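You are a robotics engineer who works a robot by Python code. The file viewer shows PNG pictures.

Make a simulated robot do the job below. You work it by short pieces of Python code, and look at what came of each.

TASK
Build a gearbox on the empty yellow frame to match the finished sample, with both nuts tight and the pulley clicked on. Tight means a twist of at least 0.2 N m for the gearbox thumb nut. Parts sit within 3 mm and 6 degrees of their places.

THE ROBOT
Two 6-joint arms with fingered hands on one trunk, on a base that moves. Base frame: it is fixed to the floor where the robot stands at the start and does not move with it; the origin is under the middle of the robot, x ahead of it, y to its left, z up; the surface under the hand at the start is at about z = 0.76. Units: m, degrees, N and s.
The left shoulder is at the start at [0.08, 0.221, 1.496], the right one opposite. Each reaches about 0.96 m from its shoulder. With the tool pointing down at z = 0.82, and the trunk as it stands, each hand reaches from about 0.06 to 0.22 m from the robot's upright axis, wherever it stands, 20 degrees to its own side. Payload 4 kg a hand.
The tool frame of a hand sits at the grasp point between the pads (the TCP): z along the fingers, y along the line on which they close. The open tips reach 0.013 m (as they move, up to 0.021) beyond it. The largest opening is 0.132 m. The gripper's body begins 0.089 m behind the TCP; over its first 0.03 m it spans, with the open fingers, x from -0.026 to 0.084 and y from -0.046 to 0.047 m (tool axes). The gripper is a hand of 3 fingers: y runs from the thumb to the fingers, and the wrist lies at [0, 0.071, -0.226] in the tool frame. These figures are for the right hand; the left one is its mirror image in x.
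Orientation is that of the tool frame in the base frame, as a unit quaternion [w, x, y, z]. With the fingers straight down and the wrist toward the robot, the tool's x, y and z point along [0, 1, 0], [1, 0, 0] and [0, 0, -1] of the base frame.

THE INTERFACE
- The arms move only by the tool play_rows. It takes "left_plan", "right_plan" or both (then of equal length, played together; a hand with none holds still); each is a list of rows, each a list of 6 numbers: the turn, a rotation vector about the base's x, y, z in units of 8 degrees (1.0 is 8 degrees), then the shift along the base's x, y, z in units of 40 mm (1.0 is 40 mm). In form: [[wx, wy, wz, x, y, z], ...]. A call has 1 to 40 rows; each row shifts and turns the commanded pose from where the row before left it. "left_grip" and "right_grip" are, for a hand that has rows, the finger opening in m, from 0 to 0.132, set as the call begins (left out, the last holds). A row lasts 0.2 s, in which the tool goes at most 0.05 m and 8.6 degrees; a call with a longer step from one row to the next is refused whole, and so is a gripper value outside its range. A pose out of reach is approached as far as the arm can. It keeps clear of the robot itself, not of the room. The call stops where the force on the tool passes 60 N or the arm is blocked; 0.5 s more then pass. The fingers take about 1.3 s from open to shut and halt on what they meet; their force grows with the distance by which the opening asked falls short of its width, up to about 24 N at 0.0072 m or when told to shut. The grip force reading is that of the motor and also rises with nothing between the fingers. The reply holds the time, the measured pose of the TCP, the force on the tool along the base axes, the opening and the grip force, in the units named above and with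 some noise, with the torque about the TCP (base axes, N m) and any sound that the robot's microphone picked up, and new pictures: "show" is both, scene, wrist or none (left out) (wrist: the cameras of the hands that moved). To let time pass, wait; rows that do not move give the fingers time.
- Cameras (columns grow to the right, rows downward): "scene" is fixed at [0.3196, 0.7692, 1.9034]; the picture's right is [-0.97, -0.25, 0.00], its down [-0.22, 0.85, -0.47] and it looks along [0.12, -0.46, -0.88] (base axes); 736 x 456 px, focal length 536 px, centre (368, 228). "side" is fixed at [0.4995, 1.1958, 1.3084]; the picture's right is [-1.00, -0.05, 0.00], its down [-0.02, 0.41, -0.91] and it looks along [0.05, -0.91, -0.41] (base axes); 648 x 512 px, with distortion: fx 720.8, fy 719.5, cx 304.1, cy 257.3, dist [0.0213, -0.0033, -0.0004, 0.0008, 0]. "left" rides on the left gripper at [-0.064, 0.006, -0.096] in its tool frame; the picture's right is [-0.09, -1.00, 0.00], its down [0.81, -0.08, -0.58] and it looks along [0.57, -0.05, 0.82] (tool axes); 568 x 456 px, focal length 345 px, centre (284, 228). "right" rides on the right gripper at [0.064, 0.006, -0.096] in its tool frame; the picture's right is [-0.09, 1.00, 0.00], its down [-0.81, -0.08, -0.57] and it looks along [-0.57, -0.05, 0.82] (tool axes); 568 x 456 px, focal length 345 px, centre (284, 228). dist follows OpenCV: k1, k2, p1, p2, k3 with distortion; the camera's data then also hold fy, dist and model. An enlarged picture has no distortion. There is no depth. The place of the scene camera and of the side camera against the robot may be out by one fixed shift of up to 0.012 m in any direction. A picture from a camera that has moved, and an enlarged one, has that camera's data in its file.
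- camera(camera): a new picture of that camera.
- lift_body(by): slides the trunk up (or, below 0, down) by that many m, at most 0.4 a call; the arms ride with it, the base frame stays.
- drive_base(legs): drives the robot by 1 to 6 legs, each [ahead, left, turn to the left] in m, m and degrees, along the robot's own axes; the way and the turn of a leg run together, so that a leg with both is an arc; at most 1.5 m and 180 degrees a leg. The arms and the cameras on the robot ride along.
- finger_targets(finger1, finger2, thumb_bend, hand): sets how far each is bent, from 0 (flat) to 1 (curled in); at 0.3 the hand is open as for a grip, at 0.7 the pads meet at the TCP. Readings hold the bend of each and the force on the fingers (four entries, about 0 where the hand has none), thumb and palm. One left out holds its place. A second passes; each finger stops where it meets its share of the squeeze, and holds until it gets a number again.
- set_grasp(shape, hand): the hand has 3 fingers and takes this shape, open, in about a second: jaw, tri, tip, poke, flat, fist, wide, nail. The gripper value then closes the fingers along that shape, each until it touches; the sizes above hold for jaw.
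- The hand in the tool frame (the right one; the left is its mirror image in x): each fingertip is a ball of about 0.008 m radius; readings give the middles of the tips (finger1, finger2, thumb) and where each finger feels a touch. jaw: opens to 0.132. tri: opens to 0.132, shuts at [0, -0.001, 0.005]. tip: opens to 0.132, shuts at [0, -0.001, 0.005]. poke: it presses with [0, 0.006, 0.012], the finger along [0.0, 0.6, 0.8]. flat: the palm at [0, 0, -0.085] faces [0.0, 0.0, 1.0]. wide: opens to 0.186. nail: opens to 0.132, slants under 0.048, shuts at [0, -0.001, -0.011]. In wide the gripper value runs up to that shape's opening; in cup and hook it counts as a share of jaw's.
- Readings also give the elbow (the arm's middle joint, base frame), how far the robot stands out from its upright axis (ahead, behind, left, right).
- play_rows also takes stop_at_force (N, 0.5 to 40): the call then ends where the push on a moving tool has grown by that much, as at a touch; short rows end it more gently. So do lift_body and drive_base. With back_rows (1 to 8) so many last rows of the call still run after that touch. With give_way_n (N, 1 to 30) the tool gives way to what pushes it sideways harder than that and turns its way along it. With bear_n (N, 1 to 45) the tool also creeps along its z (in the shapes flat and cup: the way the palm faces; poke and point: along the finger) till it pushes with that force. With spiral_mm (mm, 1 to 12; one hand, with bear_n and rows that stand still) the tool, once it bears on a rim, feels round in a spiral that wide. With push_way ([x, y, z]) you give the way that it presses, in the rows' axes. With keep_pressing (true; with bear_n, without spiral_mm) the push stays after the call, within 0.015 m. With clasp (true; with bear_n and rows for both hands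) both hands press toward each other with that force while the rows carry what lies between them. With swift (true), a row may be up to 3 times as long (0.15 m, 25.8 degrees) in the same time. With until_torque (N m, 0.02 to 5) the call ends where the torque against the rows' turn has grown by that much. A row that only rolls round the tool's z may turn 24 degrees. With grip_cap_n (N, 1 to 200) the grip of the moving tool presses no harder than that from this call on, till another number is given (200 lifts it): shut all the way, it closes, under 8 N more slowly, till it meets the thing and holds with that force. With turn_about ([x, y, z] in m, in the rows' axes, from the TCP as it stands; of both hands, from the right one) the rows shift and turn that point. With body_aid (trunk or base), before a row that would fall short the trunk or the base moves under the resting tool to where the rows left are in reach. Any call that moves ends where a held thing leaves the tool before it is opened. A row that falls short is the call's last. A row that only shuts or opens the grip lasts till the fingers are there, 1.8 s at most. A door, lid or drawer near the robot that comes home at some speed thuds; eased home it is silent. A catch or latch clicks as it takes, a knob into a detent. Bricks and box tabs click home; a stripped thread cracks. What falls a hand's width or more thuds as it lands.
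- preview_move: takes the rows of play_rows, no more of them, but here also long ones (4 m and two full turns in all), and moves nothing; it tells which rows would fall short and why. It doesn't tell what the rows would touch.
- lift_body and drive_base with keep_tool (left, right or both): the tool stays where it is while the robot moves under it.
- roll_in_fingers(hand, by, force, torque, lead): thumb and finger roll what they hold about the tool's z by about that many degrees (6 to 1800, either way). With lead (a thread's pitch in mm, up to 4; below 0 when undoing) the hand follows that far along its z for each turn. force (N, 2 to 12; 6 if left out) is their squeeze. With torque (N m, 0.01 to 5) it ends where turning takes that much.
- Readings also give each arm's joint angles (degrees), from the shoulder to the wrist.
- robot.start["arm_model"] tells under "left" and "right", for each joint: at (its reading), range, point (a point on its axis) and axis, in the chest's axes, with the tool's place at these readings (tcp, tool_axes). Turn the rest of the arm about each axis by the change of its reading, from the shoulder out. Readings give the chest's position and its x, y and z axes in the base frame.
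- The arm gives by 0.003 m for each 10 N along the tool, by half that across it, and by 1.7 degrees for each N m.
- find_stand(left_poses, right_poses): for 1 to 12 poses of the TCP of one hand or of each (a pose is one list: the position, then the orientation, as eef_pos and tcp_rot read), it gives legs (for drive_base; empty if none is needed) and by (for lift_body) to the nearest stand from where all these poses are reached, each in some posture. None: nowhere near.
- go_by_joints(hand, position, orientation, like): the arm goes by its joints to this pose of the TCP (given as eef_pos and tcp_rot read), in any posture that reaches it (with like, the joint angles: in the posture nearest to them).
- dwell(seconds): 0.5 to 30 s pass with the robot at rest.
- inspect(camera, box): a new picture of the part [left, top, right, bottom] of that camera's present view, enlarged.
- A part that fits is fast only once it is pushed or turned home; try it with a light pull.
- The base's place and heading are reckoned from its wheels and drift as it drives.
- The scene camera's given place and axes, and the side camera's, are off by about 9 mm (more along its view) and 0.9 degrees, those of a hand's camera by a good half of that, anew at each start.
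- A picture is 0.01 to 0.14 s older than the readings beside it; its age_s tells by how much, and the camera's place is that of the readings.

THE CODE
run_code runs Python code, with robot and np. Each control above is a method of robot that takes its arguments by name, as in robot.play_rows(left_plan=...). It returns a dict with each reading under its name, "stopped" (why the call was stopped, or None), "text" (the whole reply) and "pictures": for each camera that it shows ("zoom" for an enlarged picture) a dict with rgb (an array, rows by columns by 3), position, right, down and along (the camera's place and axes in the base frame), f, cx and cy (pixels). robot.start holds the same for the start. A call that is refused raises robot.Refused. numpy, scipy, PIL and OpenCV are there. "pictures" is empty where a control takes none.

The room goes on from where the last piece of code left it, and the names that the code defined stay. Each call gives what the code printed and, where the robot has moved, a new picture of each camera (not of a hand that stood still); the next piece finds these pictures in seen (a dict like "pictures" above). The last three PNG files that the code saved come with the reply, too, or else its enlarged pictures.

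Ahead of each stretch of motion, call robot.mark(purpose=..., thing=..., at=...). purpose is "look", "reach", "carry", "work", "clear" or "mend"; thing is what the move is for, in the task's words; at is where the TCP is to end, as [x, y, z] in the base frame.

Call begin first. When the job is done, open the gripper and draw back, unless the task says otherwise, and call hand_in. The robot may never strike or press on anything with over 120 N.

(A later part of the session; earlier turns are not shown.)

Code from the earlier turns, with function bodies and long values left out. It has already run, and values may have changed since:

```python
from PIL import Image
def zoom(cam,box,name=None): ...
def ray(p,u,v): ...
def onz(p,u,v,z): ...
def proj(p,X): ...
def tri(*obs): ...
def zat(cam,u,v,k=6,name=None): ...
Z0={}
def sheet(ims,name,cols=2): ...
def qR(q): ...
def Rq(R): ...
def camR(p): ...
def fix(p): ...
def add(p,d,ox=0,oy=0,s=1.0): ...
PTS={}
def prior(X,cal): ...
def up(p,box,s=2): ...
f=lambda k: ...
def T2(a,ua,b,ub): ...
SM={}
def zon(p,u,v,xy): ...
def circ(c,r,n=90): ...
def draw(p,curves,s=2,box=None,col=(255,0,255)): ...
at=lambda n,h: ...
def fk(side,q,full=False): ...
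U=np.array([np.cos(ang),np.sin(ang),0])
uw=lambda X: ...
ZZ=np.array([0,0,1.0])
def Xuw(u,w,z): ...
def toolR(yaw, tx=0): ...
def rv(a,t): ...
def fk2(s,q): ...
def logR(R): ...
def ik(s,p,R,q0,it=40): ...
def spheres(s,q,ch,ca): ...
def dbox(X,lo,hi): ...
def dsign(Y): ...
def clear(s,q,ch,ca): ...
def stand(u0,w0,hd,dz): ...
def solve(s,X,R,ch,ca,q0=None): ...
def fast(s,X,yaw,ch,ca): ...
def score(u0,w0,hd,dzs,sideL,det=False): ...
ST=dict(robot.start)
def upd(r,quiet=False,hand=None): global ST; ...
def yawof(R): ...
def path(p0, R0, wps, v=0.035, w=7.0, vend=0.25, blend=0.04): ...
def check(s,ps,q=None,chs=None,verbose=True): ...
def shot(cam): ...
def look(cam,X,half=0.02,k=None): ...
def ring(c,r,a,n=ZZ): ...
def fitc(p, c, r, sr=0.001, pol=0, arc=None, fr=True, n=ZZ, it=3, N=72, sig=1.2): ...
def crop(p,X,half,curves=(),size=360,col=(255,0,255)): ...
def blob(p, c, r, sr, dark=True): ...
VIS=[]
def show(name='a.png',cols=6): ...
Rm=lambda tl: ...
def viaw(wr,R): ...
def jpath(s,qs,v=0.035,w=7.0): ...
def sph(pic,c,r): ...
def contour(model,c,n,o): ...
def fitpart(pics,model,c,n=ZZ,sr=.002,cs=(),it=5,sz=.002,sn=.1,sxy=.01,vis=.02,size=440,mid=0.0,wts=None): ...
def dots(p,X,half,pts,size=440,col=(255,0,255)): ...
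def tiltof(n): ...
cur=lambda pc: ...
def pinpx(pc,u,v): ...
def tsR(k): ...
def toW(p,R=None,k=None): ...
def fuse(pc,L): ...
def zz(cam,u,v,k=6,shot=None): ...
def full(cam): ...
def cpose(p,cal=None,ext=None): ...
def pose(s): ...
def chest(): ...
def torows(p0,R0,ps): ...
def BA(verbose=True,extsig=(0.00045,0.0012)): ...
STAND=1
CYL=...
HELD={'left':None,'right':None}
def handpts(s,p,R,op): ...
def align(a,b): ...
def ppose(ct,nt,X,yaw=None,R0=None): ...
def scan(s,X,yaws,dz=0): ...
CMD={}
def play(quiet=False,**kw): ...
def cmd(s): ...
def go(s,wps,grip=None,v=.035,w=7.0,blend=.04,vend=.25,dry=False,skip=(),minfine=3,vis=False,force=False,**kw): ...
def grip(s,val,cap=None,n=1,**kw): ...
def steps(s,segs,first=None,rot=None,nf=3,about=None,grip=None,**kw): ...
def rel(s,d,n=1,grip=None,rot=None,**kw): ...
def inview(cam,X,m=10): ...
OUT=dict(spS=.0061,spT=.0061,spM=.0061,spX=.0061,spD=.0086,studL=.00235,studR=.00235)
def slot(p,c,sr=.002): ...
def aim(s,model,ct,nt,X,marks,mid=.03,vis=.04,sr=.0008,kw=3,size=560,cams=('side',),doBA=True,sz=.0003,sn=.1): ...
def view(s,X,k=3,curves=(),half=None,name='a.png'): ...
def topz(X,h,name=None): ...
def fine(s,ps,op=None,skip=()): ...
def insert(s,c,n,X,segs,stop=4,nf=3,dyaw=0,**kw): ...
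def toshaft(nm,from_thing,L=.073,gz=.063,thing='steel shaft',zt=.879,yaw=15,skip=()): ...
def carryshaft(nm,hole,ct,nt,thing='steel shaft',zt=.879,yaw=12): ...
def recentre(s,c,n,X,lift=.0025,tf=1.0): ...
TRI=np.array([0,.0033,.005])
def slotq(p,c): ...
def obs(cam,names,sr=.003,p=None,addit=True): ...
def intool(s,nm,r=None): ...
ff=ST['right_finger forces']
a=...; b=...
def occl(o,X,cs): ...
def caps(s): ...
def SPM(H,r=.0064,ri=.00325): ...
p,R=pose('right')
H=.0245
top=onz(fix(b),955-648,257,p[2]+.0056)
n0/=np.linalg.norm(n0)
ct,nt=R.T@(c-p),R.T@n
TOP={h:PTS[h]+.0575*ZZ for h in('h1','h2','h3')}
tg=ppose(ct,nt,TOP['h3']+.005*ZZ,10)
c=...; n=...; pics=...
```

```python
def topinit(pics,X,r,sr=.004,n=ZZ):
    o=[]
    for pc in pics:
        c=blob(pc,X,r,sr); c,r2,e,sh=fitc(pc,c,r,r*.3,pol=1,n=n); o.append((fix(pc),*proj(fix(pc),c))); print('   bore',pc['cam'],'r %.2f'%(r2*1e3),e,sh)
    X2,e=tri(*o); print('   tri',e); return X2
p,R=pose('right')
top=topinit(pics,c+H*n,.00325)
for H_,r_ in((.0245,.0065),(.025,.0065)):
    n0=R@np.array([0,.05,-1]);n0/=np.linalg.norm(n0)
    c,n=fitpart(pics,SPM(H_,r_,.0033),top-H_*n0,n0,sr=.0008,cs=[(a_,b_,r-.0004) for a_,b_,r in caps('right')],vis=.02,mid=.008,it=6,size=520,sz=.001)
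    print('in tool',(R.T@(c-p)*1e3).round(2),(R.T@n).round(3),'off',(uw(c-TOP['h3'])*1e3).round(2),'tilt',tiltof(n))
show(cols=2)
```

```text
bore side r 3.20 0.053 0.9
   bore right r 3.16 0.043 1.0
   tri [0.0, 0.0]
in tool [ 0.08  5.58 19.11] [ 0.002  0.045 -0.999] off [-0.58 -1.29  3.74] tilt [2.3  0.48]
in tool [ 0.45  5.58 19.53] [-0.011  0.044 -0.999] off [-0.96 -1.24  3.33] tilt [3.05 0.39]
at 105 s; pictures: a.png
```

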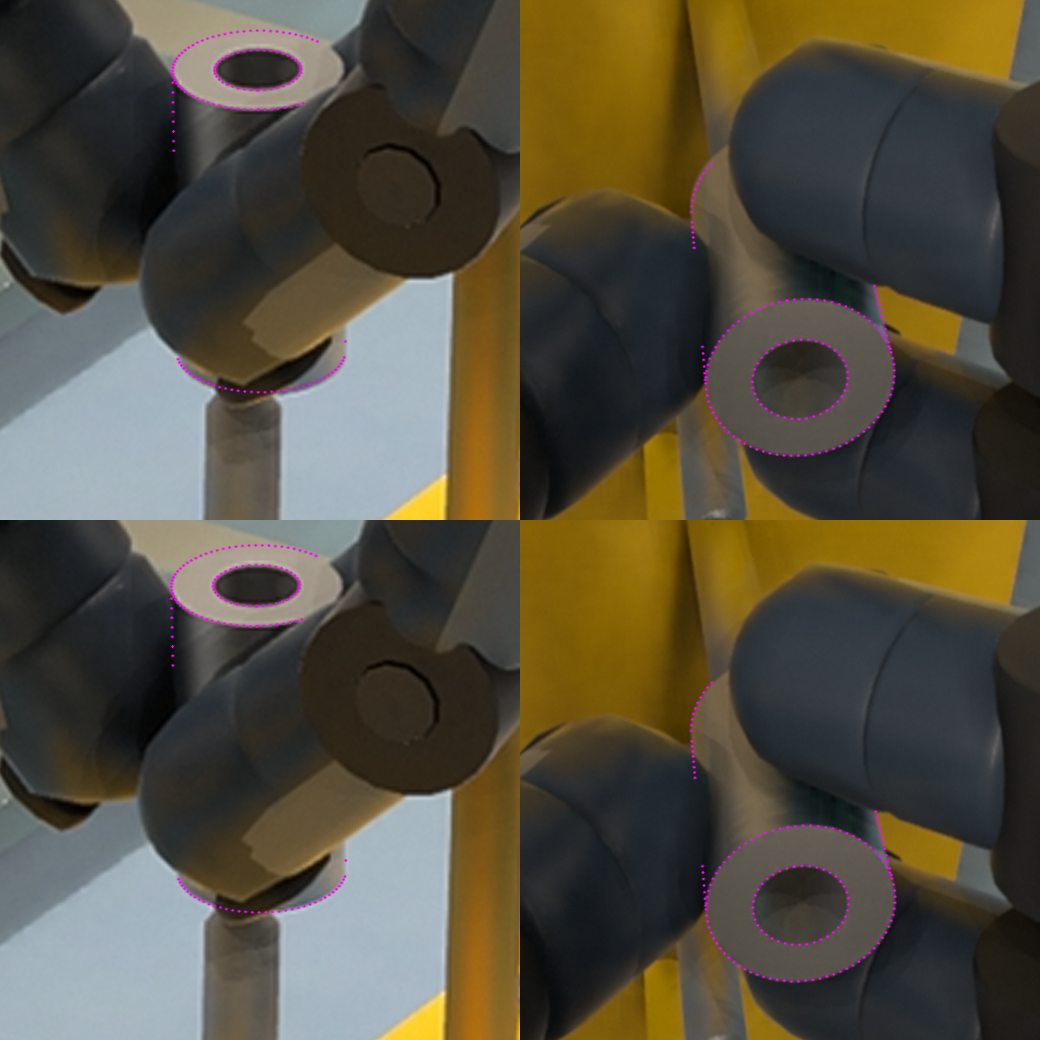

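```python
H=.0248; OUT.update(spS=.0065,spM=.0065,spX=.0065)
def SPM(H,r=.0065,ri=.00325): return [('circ',r,H,0,360),('circ',ri,H,0,360),('sil',r,.0008,H-.001),('circ',r,0,-80,80)]
def aimring(s,model,H,rb,ct,nt,X,marks,mid=.008,vis=.02,kw=3,size=560,sr=.0008,sn=.1,cams=('side',)):
    obs(s,marks,.002); show('b.png'); BA(verbose=False)
    p,R=pose(s); c0=p+R@ct; n0=R@nt; pics=[look(cm,c0+mid*n0,k=6) for cm in cams]+[look(s,c0+mid*n0,k=kw)]
    top=topinit(pics,c0+H*n0,rb,.003,n=n0)
    c,n=fitpart(pics,model,top-H*n0,n0,sr=sr,cs=[(a_,b_,r-.0004) for a_,b_,r in caps(s)],vis=vis,mid=mid,it=6,size=size,sz=.001,sn=sn); show(cols=3)
    print('in tool',(R.T@(c-p)*1e3).round(2),(R.T@n).round(3),'off',(uw(c-X)*1e3).round(2),'tilt',tiltof(n)); return c,n,pics
c=c+Xuw(.0002,0,.0002); n=n-.006*U
ct,nt=recentre('right',c,n,TOP['h3'],-.001)
c,n,pics=aimring('right',SPM(H),H,.0032,ct,nt,TOP['h3'],['sl2','spD','scFL','scBL'])
```

```text
t=105.3 r uwz [519.5 280.1 862.1] yaw 10.2 tilt [0.29 2.37] F [-0.5  0.2  0. ] T [-0.01 -0.01  0.03] op 0.0004 g 3.8 ff [4.5, 2.0, 0.1, 0.0, 4.1, 0.1] stop: None
    right_touch: [[0.0061, 0.0073, 0.0051], [-0.005, 0.0081, 0.0048], [0.0004, -0.0006, 0.0045]] | right joints allow a turn about the tool's z of: [80.0, -30.0]
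   meas-cmd [-0.8 -0.5 -0.4]
right sl2 off [0.56 0.01] r 3.34 0.02 1.0 
right spD off [0.2  0.35] r 8.97 0.022 1.0 
right scFL off [ 0.93 -0.14] r 2.60 0 1 
right scBL off [ 1.15 -0.  ] r 2.60 0 1 
   bore side r 3.19 0.025 0.99
   bore right r 3.25 0.027 1.0
   tri [0.0, 0.0]
in tool [ 0.3   5.58 19.27] [-0.009  0.044 -0.999] off [-0.28  0.38  1.56] tilt [ 0.43 -0.27]
at 105 s; pictures: scene, side, b.png, a.png
```

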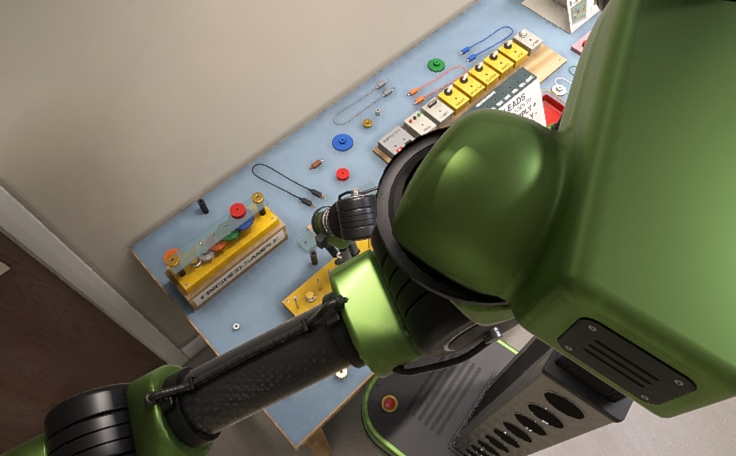

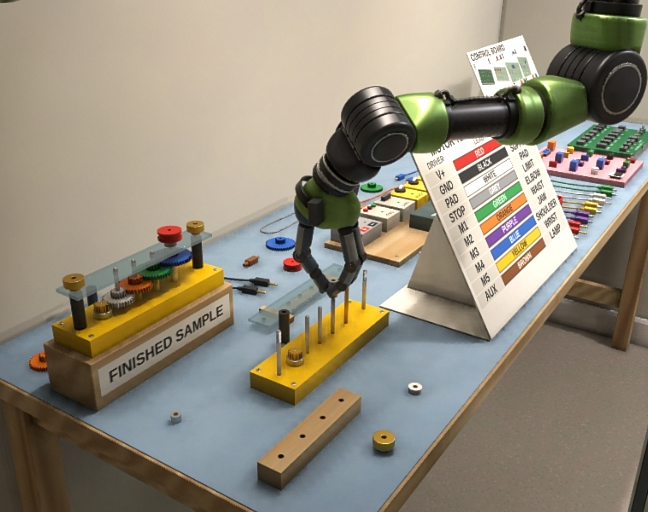

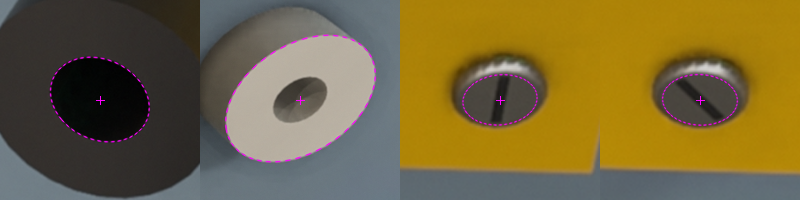

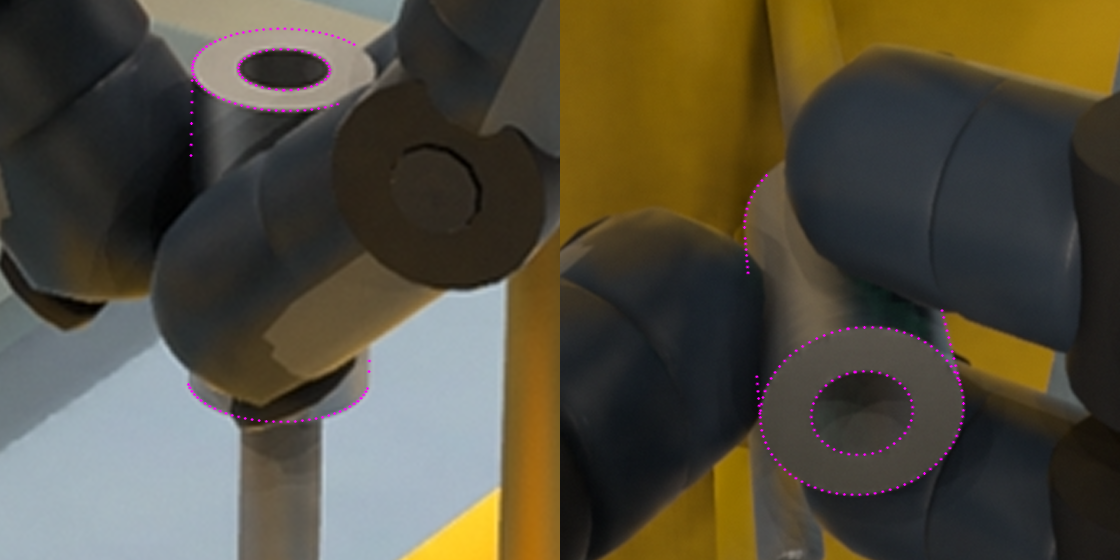

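```python
r=steps('right',[(-5,4),(-6,2),(-40,8),(-9,5)],first=(0,-.2),nf=2,stop_at_force=4)
p,R=pose('right'); print('bottom',(uw(p+R@ct-PTS['h3'])*1e3).round(1))
a,b=view('right',PTS['h3']+.025*ZZ)
```

```text
t=109.5 r uwz [520.5 280.2 802.6] yaw 10.2 tilt [0.34 2.26] F [-1.7 -0.5  1.1] T [ 0.01 -0.01  0.01] op 0.0 g 3.6 ff [5.1, 2.2, 0.0, 0.0, 3.8, 0.0] stop: None
    right_touch: [[0.007, 0.0083, 0.0063], [-0.0058, 0.008, 0.0047], [0.0024, -0.0001, 0.0037]] | right joints allow a turn about the tool's z of: [120.0, -30.0]
bottom [ 0.7  1.  -0.5]
at 109 s; pictures: scene, right, side, a.png
```

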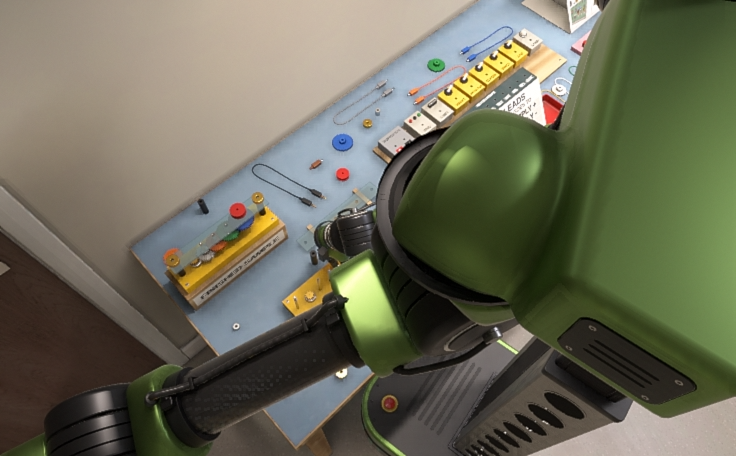

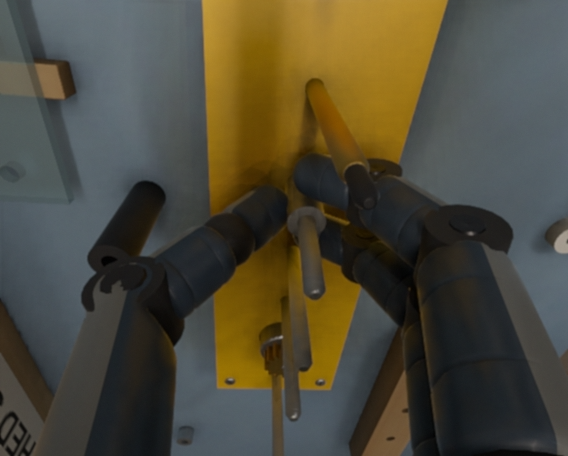

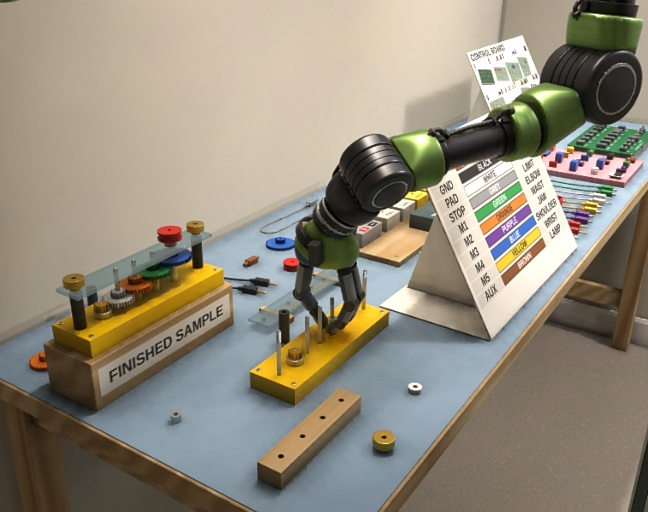

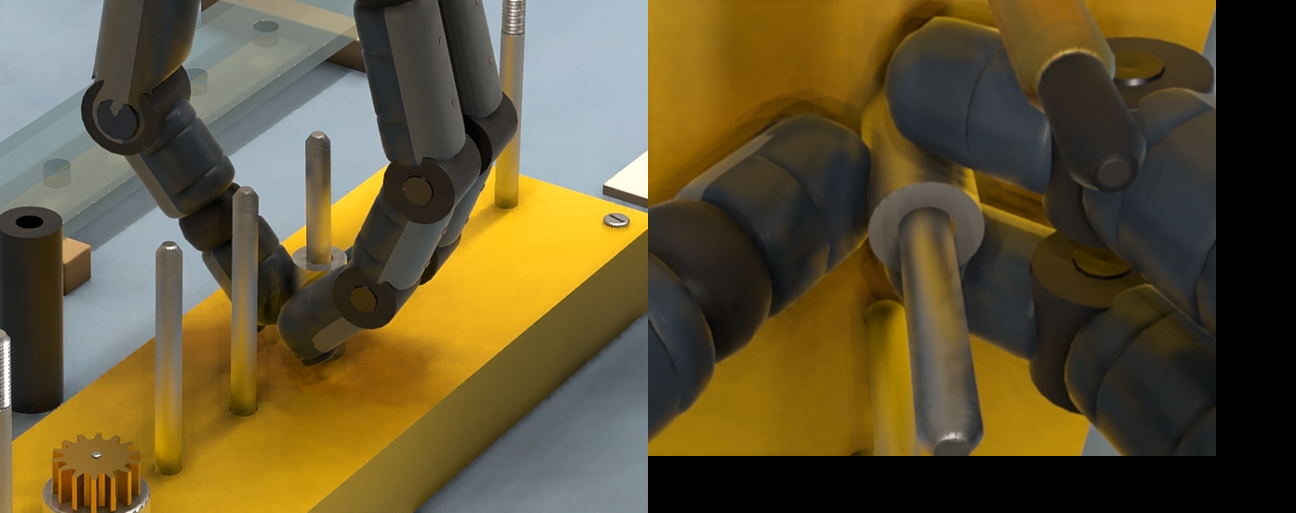

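```python
for dz in(0,-.04,-.07,-.1):
    print('--',dz)
    scan('right',PTS['spM']*[1,1,0]+.776*ZZ,(-70,-50,-35,-25),dz)
    scan('right',PTS['blue']*[1,1,0]+.772*ZZ,(-50,-35,-20,-10),dz)
    scan('right',PTS['white']*[1,1,0]+.772*ZZ,(-120,-100,-85),dz)
    scan('right',PTS['green']*[1,1,0]+.772*ZZ,(-80,-65,-50),dz)
    scan('right',PTS['h4']+.04*ZZ,(-20,0,10),dz)
    scan('left',PTS['spX']*[1,1,0]+.78*ZZ,(10,30,50,70),dz)
    scan('left',PTS['sl1']*[1,1,0]+.80*ZZ,(15,30,50),dz)
    scan('left',PTS['orange']*[1,1,0]+.772*ZZ,(28,40,60,80),dz)
```

```text
-- 0
right [120. 564. 776.] 0 -70:J4 33 J6 -57 J7 -87 wall 78 | -50:J4 43 J6 -46 J7 -109 sign 56 | -35:J4 48 J6 -38 J7 -129 sign 44 | -25:J4 50 J6 -34 J7 -146 sign 40
right [258. 556. 772.] 0 -50:J4 39 J6 -55 J7 -93 sign 61 | -35:J4 46 J6 -46 J7 -110 sign 46 | -20:J4 50 J6 -38 J7 -130 sign 37 | -10:J4 52 J6 -34 J7 -146 sign 34
right [-311.  270.  772.] 0 -120:XJ4 12 J6 -45 J7 -82 sign 91 | -100:J4 33 J6 -38 J7 -112 sign 61 | -85:J4 39 J6 -31 J7 -136 sign 61
right [-131.  577.  772.] 0 -80:XJ4 2 J6 -35 J7 -92 wall 99 | -65:XJ4 35 J6 -37 J7 -123 sign 87 | -50:XJ4 35 J6 -29 J7 -146 sign 83
right [482. 274. 824.] 0 -20:J4 88 J6 -80 J7 -94 sign 45 | 0:J4 91 J6 -67 J7 -112 sign 40 | 10:J4 93 J6 -60 J7 -122 sign 40
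left [580. 570. 780.] 0 10:XJ4 19 J6 -21 J7 -139 sample -15 | 30:XJ4 7 J6 -28 J7 -104 sample -20 | 50:XJ4 2 J6 -41 J7 -84 sample -22 | 70:XJ4 2 J6 -54 J7 -71 sample -20
left [647. 632. 800.] 0 15:XJ4 35 J6 -30 J7 -158 sample 26 | 30:XJ4 35 J6 -36 J7 -134 sample 24 | 50:XJ4 36 J6 -46 J7 -105 sample -4
left [778. 580. 772.] 0 28:XJ4 35 J6 -28 J7 -154 sample -19 | 40:XJ4 35 J6 -33 J7 -133 sample -17 | 60:XJ4 2 J6 -34 J7 -94 sample -22 | 80:XJ4 2 J6 -48 J7 -79 sample -19
-- -0.04
right [120. 564. 776.] -0.04 -70:J4 50 J6 -65 J7 -96 sign 31 | -50:J4 57 J6 -54 J7 -117 sign 11 | -35:J4 60 J6 -46 J7 -136 sign 3 | -25:J4 62 J6 -42 J7 -151 sign -0
right [258. 556. 772.] -0.04 -50:J4 54 J6 -62 J7 -101 sign 14 | -35:J4 59 J6 -54 J7 -117 sign 3 | -20:J4 62 J6 -46 J7 -136 sign -2 | -10:J4 63 J6 -42 J7 -151 sign -4
right [-311.  270.  772.] -0.04 -120:J4 43 J6 -58 J7 -100 sign 32 | -100:J4 50 J6 -47 J7 -122 sign 32 | -85:J4 54 J6 -40 J7 -144 sign 39
right [-131.  577.  772.] -0.04 -80:XJ4 2 J6 -39 J7 -92 wall 84 | -65:XJ4 2 J6 -28 J7 -105 wall 77 | -50:XJ4 2 J6 -16 J7 -122 wall 53
right [482. 274. 824.] -0.04 -20:J4 95 J6 -85 J7 -99 sign 45 | 0:J4 99 J6 -72 J7 -116 sign 40 | 10:J4 100 J6 -66 J7 -126 sign 37
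left [580. 570. 780.] -0.04 10:J4 33 J6 -31 J7 -149 sample -4 | 30:J4 22 J6 -38 J7 -113 sample -1 | 50:XJ4 10 J6 -47 J7 -89 sample -14 | 70:XJ4 5 J6 -58 J7 -74 sample -22
left [647. 632. 800.] -0.04 15:XJ4 2 J6 -18 J7 -147 wall 32 | 30:XJ4 35 J6 -39 J7 -133 sample 32 | 50:XJ4 2 J6 -40 J7 -97 sample 20
left [778. 580. 772.] -0.04 28:XJ4 2 J6 -13 J7 -131 wall 37 | 40:XJ4 34 J6 -36 J7 -132 sample -10 | 60:XJ4 2 J6 -37 J7 -94 sample -22 | 80:XJ4 2 J6 -51 J7 -79 sample -22
-- -0.07
right [120. 564. 776.] -0.07 -70:J4 59 J6 -70 J7 -101 sign -1 | -50:J4 65 J6 -58 J7 -121 sign -17 | -35:J4 68 J6 -51 J7 -139 sign -24 | -25:J4 69 J6 -47 J7 -153 sign -26
right [258. 556. 772.] -0.07 -50:J4 62 J6 -67 J7 -106 sign -15 | -35:J4 66 J6 -58 J7 -121 sign -24 | -20:J4 69 J6 -51 J7 -140 sign -28 | -10:J4 71 J6 -47 J7 -154 sign -28
right [-311.  270.  772.] -0.07 -120:J4 53 J6 -63 J7 -105 sign 12 | -100:J4 59 J6 -53 J7 -127 sign 20 | -85:J4 62 J6 -46 J7 -147 sign 29
right [-131.  577.  772.] -0.07 -80:XJ4 9 J6 -44 J7 -95 wall 72 | -65:J4 15 J6 -36 J7 -112 wall 65 | -50:J4 29 J6 -33 J7 -141 sign 61
right [482. 274. 824.] -0.07 -20:J4 101 J6 -89 J7 -102 sign 45 | 0:J4 104 J6 -76 J7 -119 sign 40 | 10:J4 106 J6 -70 J7 -129 sign 34
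left [580. 570. 780.] -0.07 10:J4 45 J6 -39 J7 -154 sample -4 | 30:J4 40 J6 -46 J7 -123 sample -0 | 50:J4 27 J6 -55 J7 -98 sample -5 | 70:XJ4 31 J6 -69 J7 -85 sample -22
left [647. 632. 800.] -0.07 15:XJ4 4 J6 -21 J7 -144 wall 17 | 30:XJ4 2 J6 -25 J7 -113 wall -16 | 50:XJ4 2 J6 -42 J7 -97 sample 33
left [778. 580. 772.] -0.07 28:J4 27 J6 -31 J7 -149 sample 8 | 40:J4 20 J6 -33 J7 -125 sample 5 | 60:XJ4 9 J6 -42 J7 -98 sample -10 | 80:XJ4 4 J6 -54 J7 -80 sample -22
-- -0.1
right [120. 564. 776.] -0.1 -70:J4 66 J6 -74 J7 -105 sign -24 | -50:J4 71 J6 -63 J7 -124 sign -41 | -35:J4 74 J6 -56 J7 -142 sign -50 | -25:J4 75 J6 -53 J7 -155 sign -50
right [258. 556. 772.] -0.1 -50:J4 69 J6 -71 J7 -109 sign -40 | -35:J4 73 J6 -63 J7 -125 sign -50 | -20:J4 76 J6 -56 J7 -142 sign -47 | -10:J4 77 J6 -52 J7 -156 sign -44
right [-311.  270.  772.] -0.1 -120:J4 61 J6 -68 J7 -109 sign 1 | -100:J4 66 J6 -58 J7 -131 sign 11 | -85:J4 69 J6 -51 J7 -150 sign 21
right [-131.  577.  772.] -0.1 -80:J4 27 J6 -53 J7 -105 sign 53 | -65:J4 37 J6 -47 J7 -125 sign 23 | -50:J4 42 J6 -41 J7 -147 sign 10
right [482. 274. 824.] -0.1 -20:J4 105 J6 -93 J7 -105 sign 45 | 0:J4 109 J6 -80 J7 -122 sign 37 | 10:J4 110 J6 -74 J7 -132 sign 32
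left [580. 570. 780.] -0.1 10:J4 54 J6 -45 J7 -156 sample -4 | 30:J4 50 J6 -53 J7 -128 sample -0 | 50:J4 41 J6 -62 J7 -105 sample -5 | 70:J4 24 J6 -69 J7 -83 sample -16
left [647. 632. 800.] -0.1 15:J4 31 J6 -37 J7 -155 wall 10 | 30:J4 23 J6 -40 J7 -129 wall 10 | 50:XJ4 8 J6 -47 J7 -101 wall 20
left [778. 580. 772.] -0.1 28:J4 42 J6 -40 J7 -154 sample 8 | 40:J4 38 J6 -43 J7 -135 sample 5 | 60:J4 26 J6 -51 J7 -107 sample -2 | 80:XJ4 24 J6 -63 J7 -90 sample -22
at 109 s; pictures: none, as the robot has not moved
```

```python
def handpts(s,p,R,op):
    C=[];r=[]; y=op/2+.0085; ky=np.interp(op,[0,.025,.046,.132],[.040,.047,.052,.064])
    for x,sg in((.012,1),(-.012,1),(0,-1)):
        t=np.array([x,sg*y,.005]); k=np.array([x,sg*ky,-.043]); j=t+np.array([0,sg*np.interp(op,[0,.05,.132],[.016,.012,0] if sg>0 else [.011,.008,-.002]),-np.interp(op,[0,.132],[.011,.018])]); b=np.array([x,sg*.026,-.088])
        for v,rr in((t,.009),((t+j)/2,.009),((j+k)/2,.009),(k*.67+b*.33,.0095),(k*.33+b*.67,.0095)): C.append(p+R@v);r.append(rr)
        for dx in(-.004,.004):
            C.append(p+R@(k+[dx,0,0]));r.append(.0105); C.append(p+R@(j+[dx,0,0]));r.append(.009)
    sg=-1 if s=='left' else 1
    for v,rr in(([0,.016,-.115],.031),([0,-.016,-.115],.031),([sg*.072,.007,-.106],.017),([sg*.045,.006,-.115],.01),([-sg*.036,0,-.13],.014),([0,.015,-.158],.036),([0,.035,-.183],.04)): C.append(p+R@np.array(v));r.append(rr)
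    if HELD[s] is not None:
        for v,rr in HELD[s]: C.append(p+R@np.array(v));r.append(rr)
    return np.array(C),np.array(r)
def armgap(psl,psr):
    ch,ca=chest(); ql=np.array(ST['left_joint angles'],float);qr=np.array(ST['right_joint angles'],float); best=(9,0)
    for i,((pl,Rl),(pr,Rr_)) in enumerate(zip(psl,psr)):
        ql,_=ik('left',ca.T@(pl-ch),ca.T@Rl,ql); qr,_=ik('right',ca.T@(pr-ch),ca.T@Rr_,qr)
        A,ra,_=spheres('left',ql,ch,ca);B,rb,_=spheres('right',qr,ch,ca); d=(np.linalg.norm(A[:,None]-B[None],axis=2)-ra[:,None]-rb[None]).min()
        if d<best[0]: best=(round(float(d),3),i)
    return best
def go2(L=None,Rr=None,gl=None,gr=None,dl=0,dr=0,dry=False,skipl=(),skipr=(),blend=.03,minfine=3,v=.035,w=7.0,**kw):
    P={};ok=True
    for s,wps,g,d,sk in(('left',L,gl,dl,skipl),('right',Rr,gr,dr,skipr)):
        p,R=cmd(s)
        if wps:
            ps=path(p,R,wps,v=v,w=w,blend=blend); q,bad,worst=check(s,ps); mf=fine(s,ps,g,sk); ok&=worst['sign'][0]>=.012 and not bad and mf>=minfine
        else: ps=[(p,R)]
        P[s]=[(p,R)]*d+ps
    N=max(len(x) for x in P.values())
    for s in P: P[s]=P[s]+[P[s][-1]]*(N-len(P[s]))
    gap=armgap(P['left'],P['right']); print('   rows',N,'gap between arms',gap); ok&=gap[0]>.02
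    rows={s:torows(*cmd(s),P[s]) for s,wps in(('left',L),('right',Rr)) if wps}
    if dry:
        print('   ok' if ok else '   NOT OK', robot.preview_move(**{s+'_plan':r_[:40] for s,r_ in rows.items()})['text'].split('fingertips')[0][:400]); return P
    if not ok: raise RuntimeError('NOT RUN')
    for i in range(0,N,40):
        a={s+'_plan':r_[i:i+40] for s,r_ in rows.items()}
        if i==0:
            if gl is not None: a['left_grip']=float(gl)
            if gr is not None: a['right_grip']=float(gr)
        r=play(**a,**kw)
        if r['stopped'] or 'out of reach' in r['text']: raise RuntimeError('stopped')
    for s in rows: full(s); print('   ',s,'miss',(uw(pose(s)[0]-P[s][-1][0])*1e3).round(1),'q',ST[s+'_joint angles'],'elbow',uw(toW(ST[s+'_elbow'])).round(3))
    return r
HELD['right']=None; CYL['spTs']=(PTS['h3']+.025*ZZ,.0065)
p,R=cmd('right'); RgM=toolR(-55); TM=PTS['spM']*[1,1,0]+.7715*ZZ-RgM@TRI
wR=[(p*[1,1,0]+.895*ZZ,R),(Xuw(.50,.37,.945),toolR(-10)),(Xuw(.40,.48,.955),toolR(-25)),(Xuw(.2,.56,.9),toolR(-48)),(TM+.05*ZZ,RgM),(TM+.026*ZZ,RgM)]
wL=[(Xuw(1.0,.25,1.02),toolR(135)),(Xuw(.83,.29,.92),toolR(85))]
P=go2(wL,wR,gr=.028,dl=4,dry=True,skipr=('h3s','spTs'))
```

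```text
left 18 rows; unreachable [2, 3, 4] clear {'sign': (0.283, 13), 'sample': (0.155, 17), 'wall': (0.328, 9), 'col': (0.078, 17)} 
   q end [  11.   -4.    0.  105.  -36.  -83. -117.] J4min 36 J6 -115..-83 |J7|max 117
   near (mm,row): {'studL': (116, 17), 'sampleGears': (144, 17), 'sampleBase': (146, 17), 'sampleTop': (153, 15), 'SnutL': (154, 14)}
right 22 rows; unreachable [] clear {'sign': (0.051, 0), 'sample': (0.096, 5), 'wall': (0.076, 20), 'col': (0.059, 2)} 
   q end [  12.   23.    0.   51.  -39.  -54. -109.] J4min 51 J6 -82..-54 |J7|max 128
   near (mm,row): {'h4s': (14, 2), 'sl2': (17, 0), 'h2s': (17, 0), 'rig': (33, 20), 'h1s': (45, 0)}
   rows 22 gap between arms (0.278, 15)
   NOT OK left hand would fall short: row 7, 8 (row 7: joint 5 at its end (1 is at the shoulder); short by 0.035 m and 6.0 degrees; another posture of the arm reaches the last pose; with body_aid the robot looks for a place from which the rows are in reach)
left
at 109 s; pictures: scene, side
```

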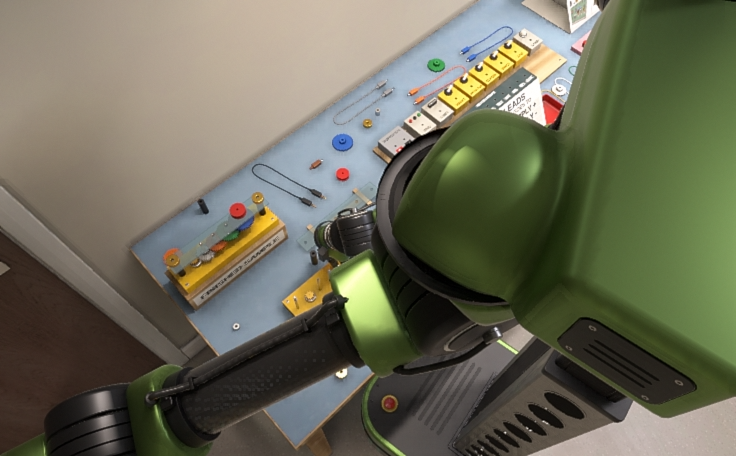

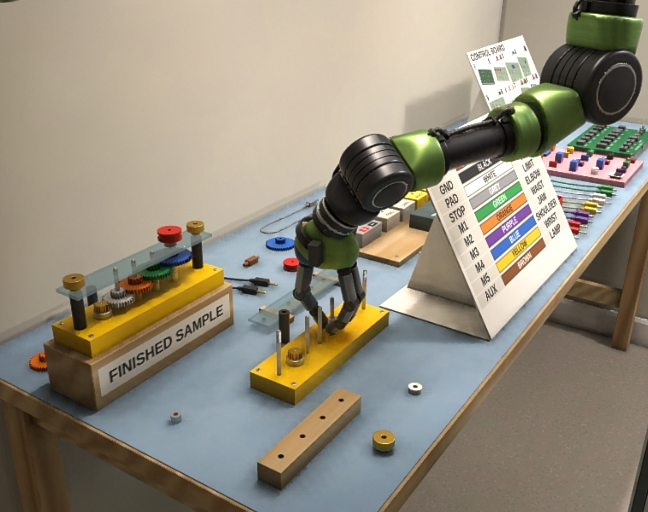

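```python
wL=[(Xuw(1.235,.15,1.06),toolR(160)),(Xuw(1.03,.24,.98),toolR(115)),(Xuw(.82,.29,.91),toolR(80))]
P=go2(wL,wR,gr=.028,dl=3,dry=True,skipr=('h3s','spTs'))
robot.mark(purpose='clear',thing='24 mm spacer',at=[float(x) for x in p*[1,1,0]+.895*ZZ])
grip('right',.028)
upd(robot.set_grasp(shape='nail',hand='left'),hand='left'); print(ST['left_fingertips'])
robot.mark(purpose='reach',thing='17 mm spacer',at=[float(x) for x in TM])
go2(wL,wR,gl=.026,dl=3,skipr=('h3s','spTs')); print(ST['left_fingertips'],ST['left_bend'])
```

```text
left 20 rows; unreachable [] clear {'sign': (0.286, 15), 'sample': (0.149, 19), 'wall': (0.352, 19), 'col': (0.068, 19)} 
   q end [  10.   -6.    0.  105.  -35.  -79. -120.] J4min 29 J6 -109..-79 |J7|max 121
   near (mm,row): {'studL': (101, 19), 'sampleGears': (148, 19), 'sampleBase': (149, 19), 'motor': (151, 19), 'sampleTop': (160, 19)}
right 22 rows; unreachable [] clear {'sign': (0.051, 0), 'sample': (0.096, 5), 'wall': (0.076, 20), 'col': (0.059, 2)} 
   q end [  12.   23.    0.   51.  -39.  -54. -109.] J4min 51 J6 -82..-54 |J7|max 128
   near (mm,row): {'h4s': (14, 2), 'sl2': (17, 0), 'h2s': (17, 0), 'rig': (33, 20), 'h1s': (45, 0)}
   rows 23 gap between arms (0.29, 17)
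   ok every row is in reach
left 
t=110.8 r uwz [520.8 279.4 802.8] yaw 10.2 tilt [0.34 2.26] F [ 0.7 -0.9  0. ] T [0.02 0.01 0.01] op 0.0287 g 0.0 ff [0.0, 0.0, 0.1, 0.1, 0.0, 0.0] stop: None
    left_mean force: [-0.02, 0.12, -0.19] | right_mean force: [-0.33, -0.38, 1.01] | right joints allow a turn about the tool's z of: [120.0, -30.0]
   meas-cmd [ 0.8 -0.9  0.4]
   tips [[11.8, 23.2, 5.3], [-12.0, 23.2, 4.5], [0.1, -23.1, 4.0]]
t=111.7 l uwz [1267.4  146.2 1099.6] yaw -170.2 tilt [0.1  0.02] F [ 0.2 -0.4  0.6] T [0.03 0.03 0.03] op 0.1319 g 0.1 ff [0.0, 0.0, 0.1, 0.1, 0.1, 0.0] stop: None
[[-0.0121, 0.0742, 0.0051], [0.0116, 0.0739, 0.0046], [-0.0003, -0.0758, 0.0038]]
left 20 rows; unreachable [] clear {'sign': (0.286, 15), 'sample': (0.149, 19), 'wall': (0.352, 19), 'col': (0.068, 19)} 
   q end [  10.   -6.    0.  105.  -35.  -79. -120.] J4min 29 J6 -109..-79 |J7|max 121
   near (mm,row): {'sampleBase': (140, 19), 'studL': (142, 19), 'sampleGears': (146, 19), 'sampleTop': (152, 19), 'SnutL': (156, 19)}
right 22 rows; unreachable [] clear {'sign': (0.052, 0), 'sample': (0.096, 5), 'wall': (0.076, 20), 'col': (0.059, 2)} 
   q end [  12.   23.    0.   51.  -39.  -54. -109.] J4min 51 J6 -82..-54 |J7|max 128
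   near (mm,row): {'h4s': (14, 2), 'sl2': (17, 0), 'h2s': (18, 1), 'rig': (33, 21), 'h1s': (45, 0)}
   rows 23 gap between arms (0.29, 17)
t=117.4 l uwz [816.6 289.3 910.4] yaw 80.0 tilt [-0.01 -0.03] F [ 0.1 -1.1 -0.4] T [ 0.01  0.   -0.03] op 0.0261 g 0.0 ff [0.0, 0.0, 0.1, 0.1, 0.0, 0.1] stop: None
t=117.4 r uwz [116.3 568.2 801.9] yaw -54.8 tilt [ 0.19 -0.16] F [0.6 0.1 0. ] T [-0.01 -0.03  0.  ] op 0.0283 g 0.2 ff [0.0, 0.0, 0.1, 0.0, 0.1, 0.0] stop: None
    left joints allow a turn about the tool's z of: [40.0, -50.0] | right joints allow a turn about the tool's z of: [50.0, -40.0]
   meas-cmd [-3.4 -0.7  0.4]
   meas-cmd [-1.3  2.3 -0.6]
    left miss [-3.1 -0.3 -0. ] q [10.1, -6.7, 0.0, 106.5, -34.5, -79.1, -119.5] elbow [ 0.631 -0.049  1.114]
    right miss [-1.8  1.8 -0.6] q [12.4, 21.6, 0.0, 52.7, -39.0, -54.1, -110.0] elbow [0.192 0.201 1.158]
[[-0.012, 0.0204, -0.0107], [0.0113, 0.0209, -0.011], [-0.0007, -0.0223, -0.012]] [0.67, 0.67, 0.48]
at 117 s; pictures: scene, right, left, side
```

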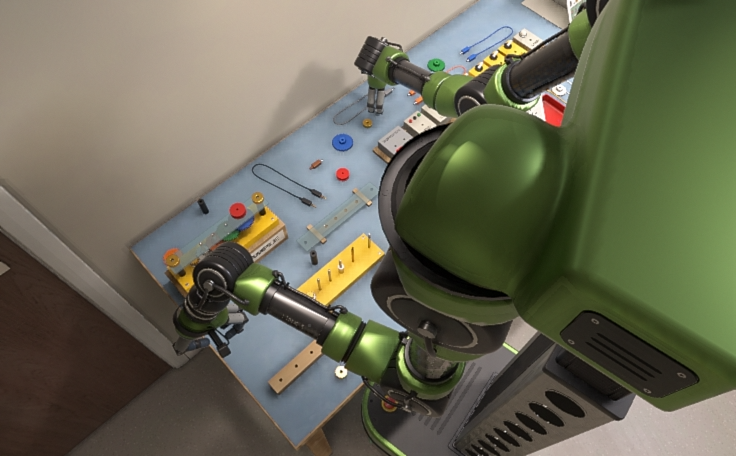

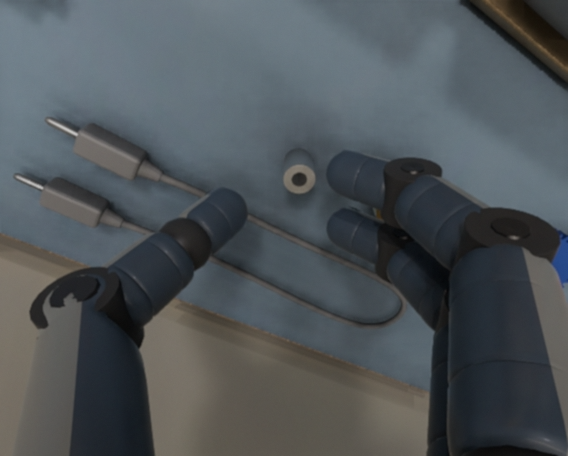

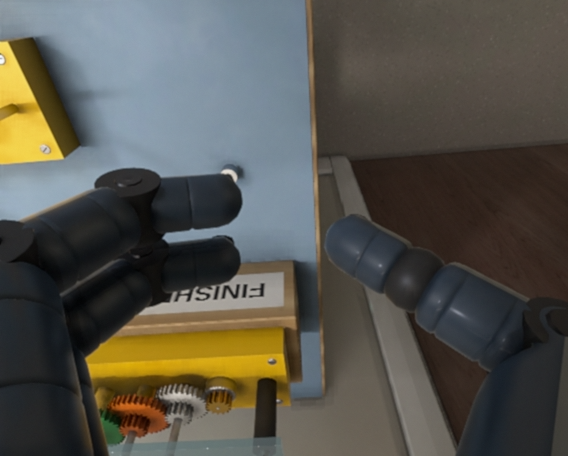

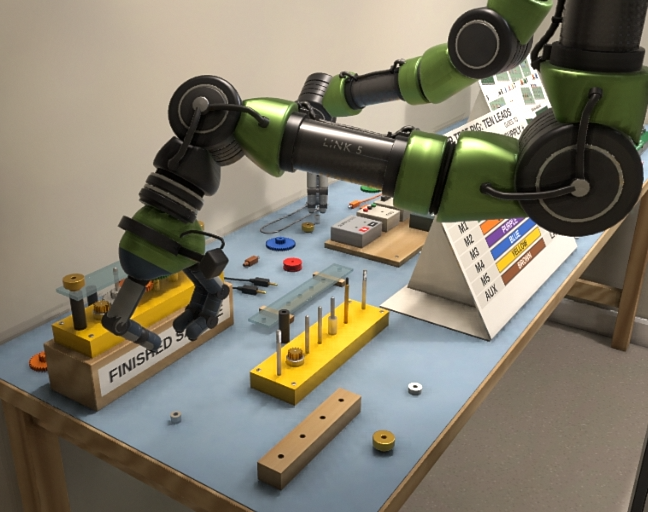

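```python
p,R=pose('left'); a=look('side',p+.015*ZZ,k=5); tips=[p+R@np.array(t) for t in ST['left_fingertips']]
Image.fromarray(draw(a,[sph(a,t,.008) for t in tips]+[p],s=2)).save('c.png')
add(Z0['sd_s1'],dict(scS1=(187,490)));add(Z0['sc_s1'],dict(scS1=(198,327))); PTS['scS1']=SM['scFL']+PTS['SnutL']-SM['nutL']
q=fix(full('left')); print({n:proj(q,PTS[n]).round() for n in ['scFL','scBL','scS1','spS']})
sheet([draw(look('left',PTS[n],k=5),[circ(PTS[n],.003)],s=1) for n in('scFL','scBL','scS1','spS')],'a.png')
```

```text
{'scFL': array([-1., 56.]), 'scBL': array([ 45., 148.]), 'scS1': array([273., 361.]), 'spS': array([229., 176.])}
at 117 s; pictures: c.png, a.png
```

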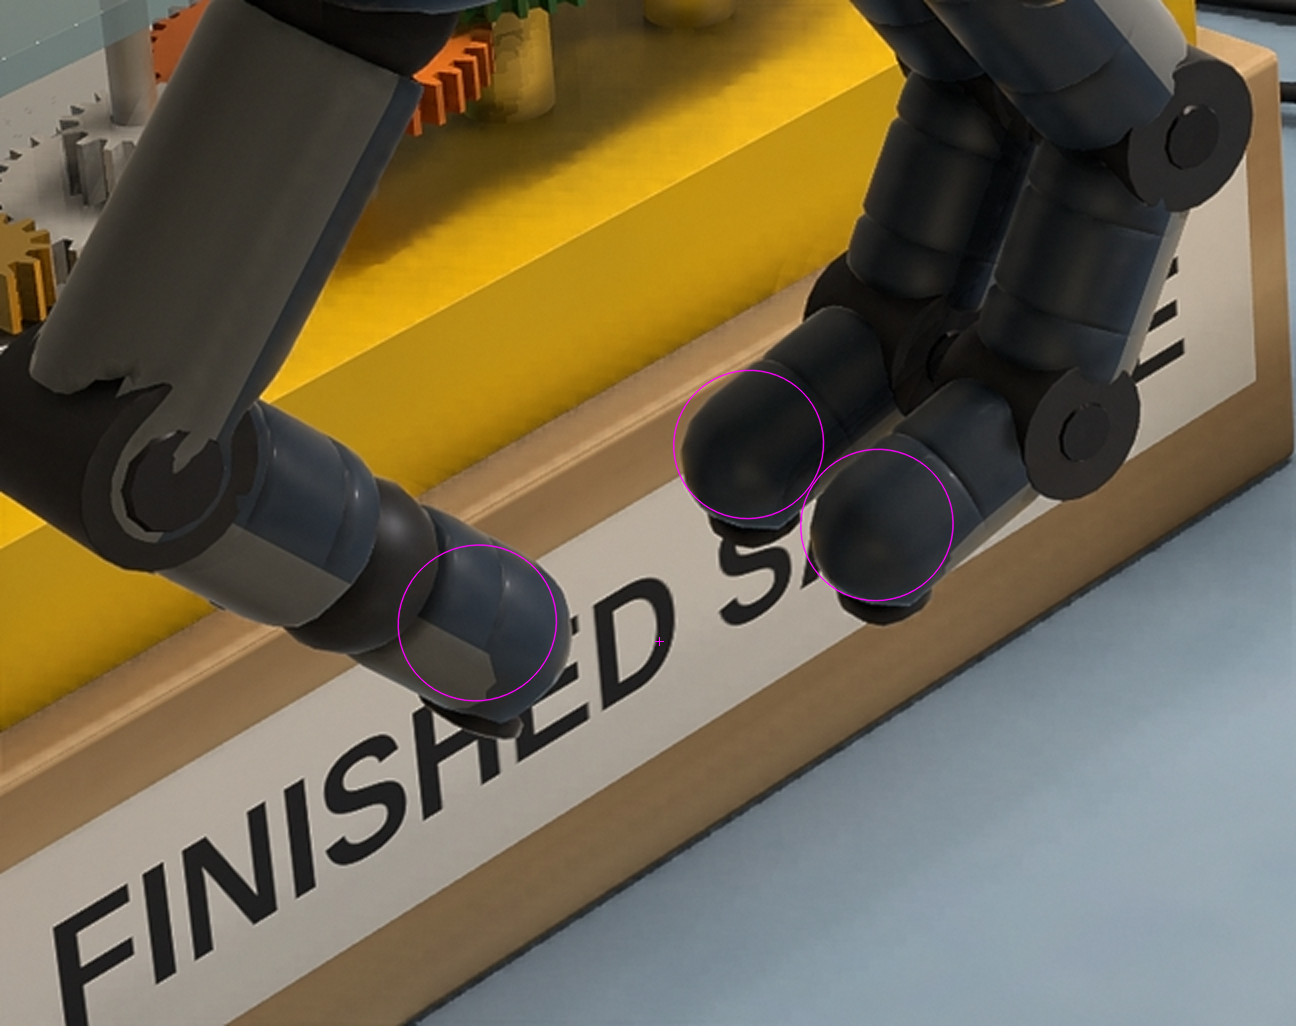

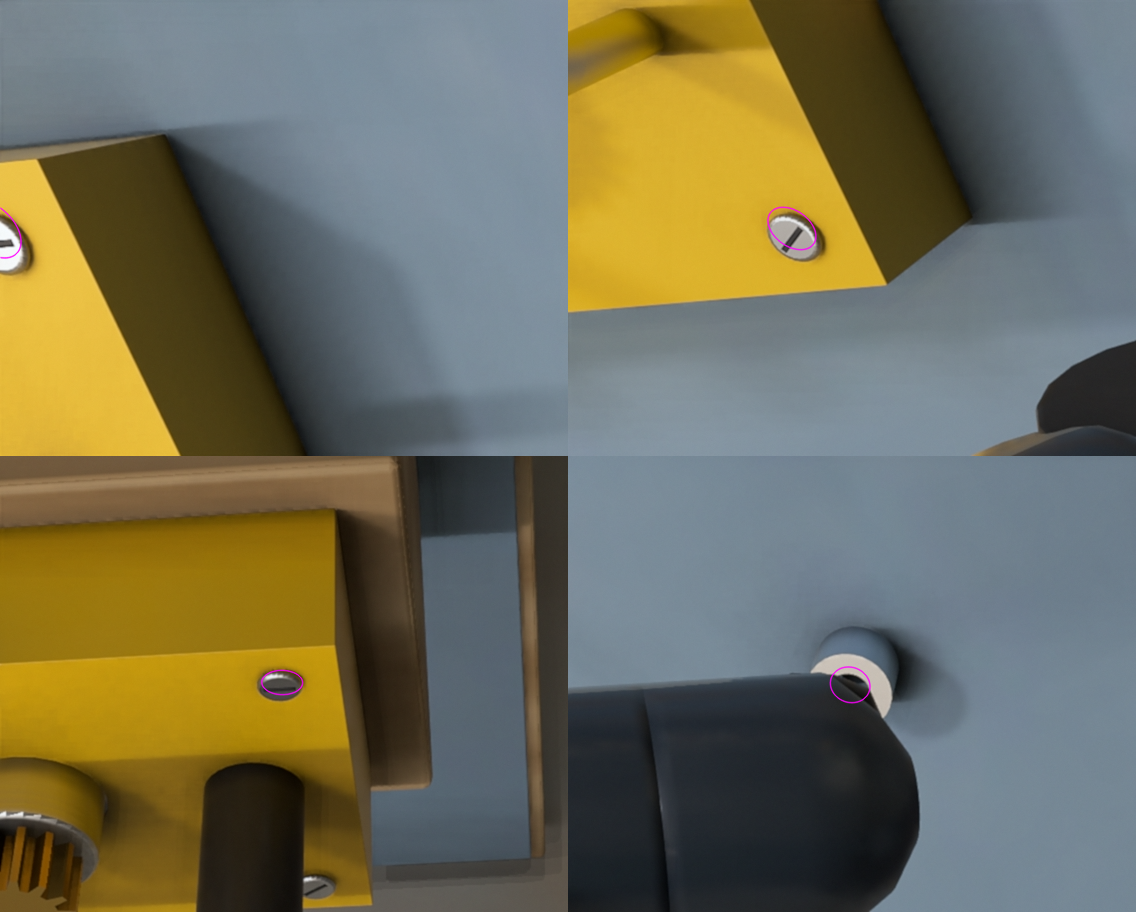

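```python
obs('left',['scBL','scS1'],.002)
pc=look('left',PTS['scFL'],k=5); add(pc,dict(cFL=(37,159)),s=1.5)
pc=look('left',PTS['scBL'],k=5); add(pc,dict(cBL=(887-568,284.5)),s=1.5)
o=obs('right',['spM'],.003); show('b.png')
BA()
print({n:(uw(PTS[n])*1e3).round(1) for n in('spS','spM','spT','spD','h1')})
NAIL=np.array([0,.0033,0]); RgS=toolR(45); TSp=PTS['spS']*[1,1,0]+.7635*ZZ-RgS@NAIL
p,R=pose('right'); o=obs('right',['spM'],.003,addit=False); VIS.clear()
TM=o['spM']*[1,1,0]+.7712*ZZ-RgM@TRI
CMD['right']=(CMD['right'][0]+tsR(STAND).T@(p-cmd('right')[0]),CMD['right'][1])
robot.mark(purpose='reach',thing='17 mm and 10 mm spacers',at=[float(x) for x in TM])
go2([(TSp+.06*ZZ,RgS),(TSp+.03*ZZ,RgS)],[(TM,RgM)],v=.022,blend=.015)
v=intool('right','spM')
obs('left',['spS','scBL','scFL','scS1'],.003); show('c.png')
```

```text
left scBL off [-0.77  1.56] r 2.60 0 1 
left scS1 off [-0.53  1.71] r 2.60 0 1 
right spM off [-0.09  0.21] r 6.47 0.02 0.99 
rms 0.33 big: [] ext rms 0.23 0.013
   left [-0.25 -0.47 -0.93] [ 0.2   0.12 -0.02] sd [1.53 1.85 1.43] [0.31 0.31 0.16]
   right [-0.9   1.49 -4.98] [-0.07  0.12 -0.46] sd [0.39 0.9  1.2 ] [0.08 0.09 0.07]
   stand1 [ 0.83 -7.47 -0.21] [-0.   -0.03 -0.72] sd [0.75 0.67 0.48] [0.06 0.06 0.1 ]
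{'spS': array([770.7, 339.9, 769.1]), 'spM': array([120.3, 564. , 776.1]), 'spT': array([440. , 127.7, 783.8]), 'spD': array([548.7, 126.5, 766.9]), 'h1': array([583. , 273.5, 783.8])}
right spM off [-0.  0.] r 6.47 0.02 1.0 
left 9 rows; unreachable [] clear {'sign': (0.281, 8), 'sample': (0.057, 8), 'wall': (0.3, 8), 'col': (0.065, 1)} 
   q end [   6.   -3.    0.   83.  -26.  -47. -138.] J4min 83 J6 -77..-47 |J7|max 140
   near (mm,row): {'sampleBase': (49, 6), 'sampleGears': (70, 8), 'sampleTop': (72, 6), 'SnutL': (77, 6), 'studL': (79, 7)}
right 3 rows; unreachable [] clear {'sign': (0.056, 0), 'sample': (0.318, 2), 'wall': (0.075, 0), 'col': (0.153, 0)} 
   q end [  12.   25.    0.   42.  -43.  -49. -104.] J4min 42 J6 -52..-49 |J7|max 107
   near (mm,row): {'rig': (25, 2), 'wall': (72, 0), 'sign': (206, 2), 'studR': (365, 2), 'sampleTop': (370, 2)}
   rows 9 gap between arms (0.314, 0)
t=119.8 l uwz [774.1 341.7 794.7] yaw 45.1 tilt [-0.03  0.09] F [ 0.1 -0.2  0.3] T [-0.01  0.01 -0.05] op 0.0261 g 0.0 ff [0.1, 0.0, 0.1, 0.0, 0.0, 0.0] stop: None
t=119.8 r uwz [118.8 564.2 776.5] yaw -55.3 tilt [-0.17 -0.06] F [-1.1  0.1  0.1] T [ 0.    0.02 -0.02] op 0.0283 g 0.0 ff [0.0, 0.1, 0.0, 0.0, 0.0, 0.0] stop: None
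    left joints allow a turn about the tool's z of: [20.0, -330.0] | right joints allow a turn about the tool's z of: [30.0, -40.0]
   meas-cmd [ 1.  -0.6  1.2]
   meas-cmd [ 1.1 -1.7  0.3]
    left miss [ 1.8 -0.   0.6] q [5.5, -3.5, 0.0, 83.7, -26.0, -47.3, -137.9] elbow [ 0.636 -0.029  1.119]
    right miss [ 1.6 -1.   0.6] q [12.2, 23.9, 0.0, 44.5, -41.9, -49.9, -104.6] elbow [0.189 0.218 1.166]
right spM off [ 0.65 -0.38] r 6.50 0.02 1.0 
spM in tool [0.06 2.13 0.75]
left spS off [ 1.53 -0.62] r 6.46 0.02 1.0 
scBL not in view
scFL not in view
scS1 not in view
at 120 s; pictures: scene, right, left, side, b.png, c.png
```

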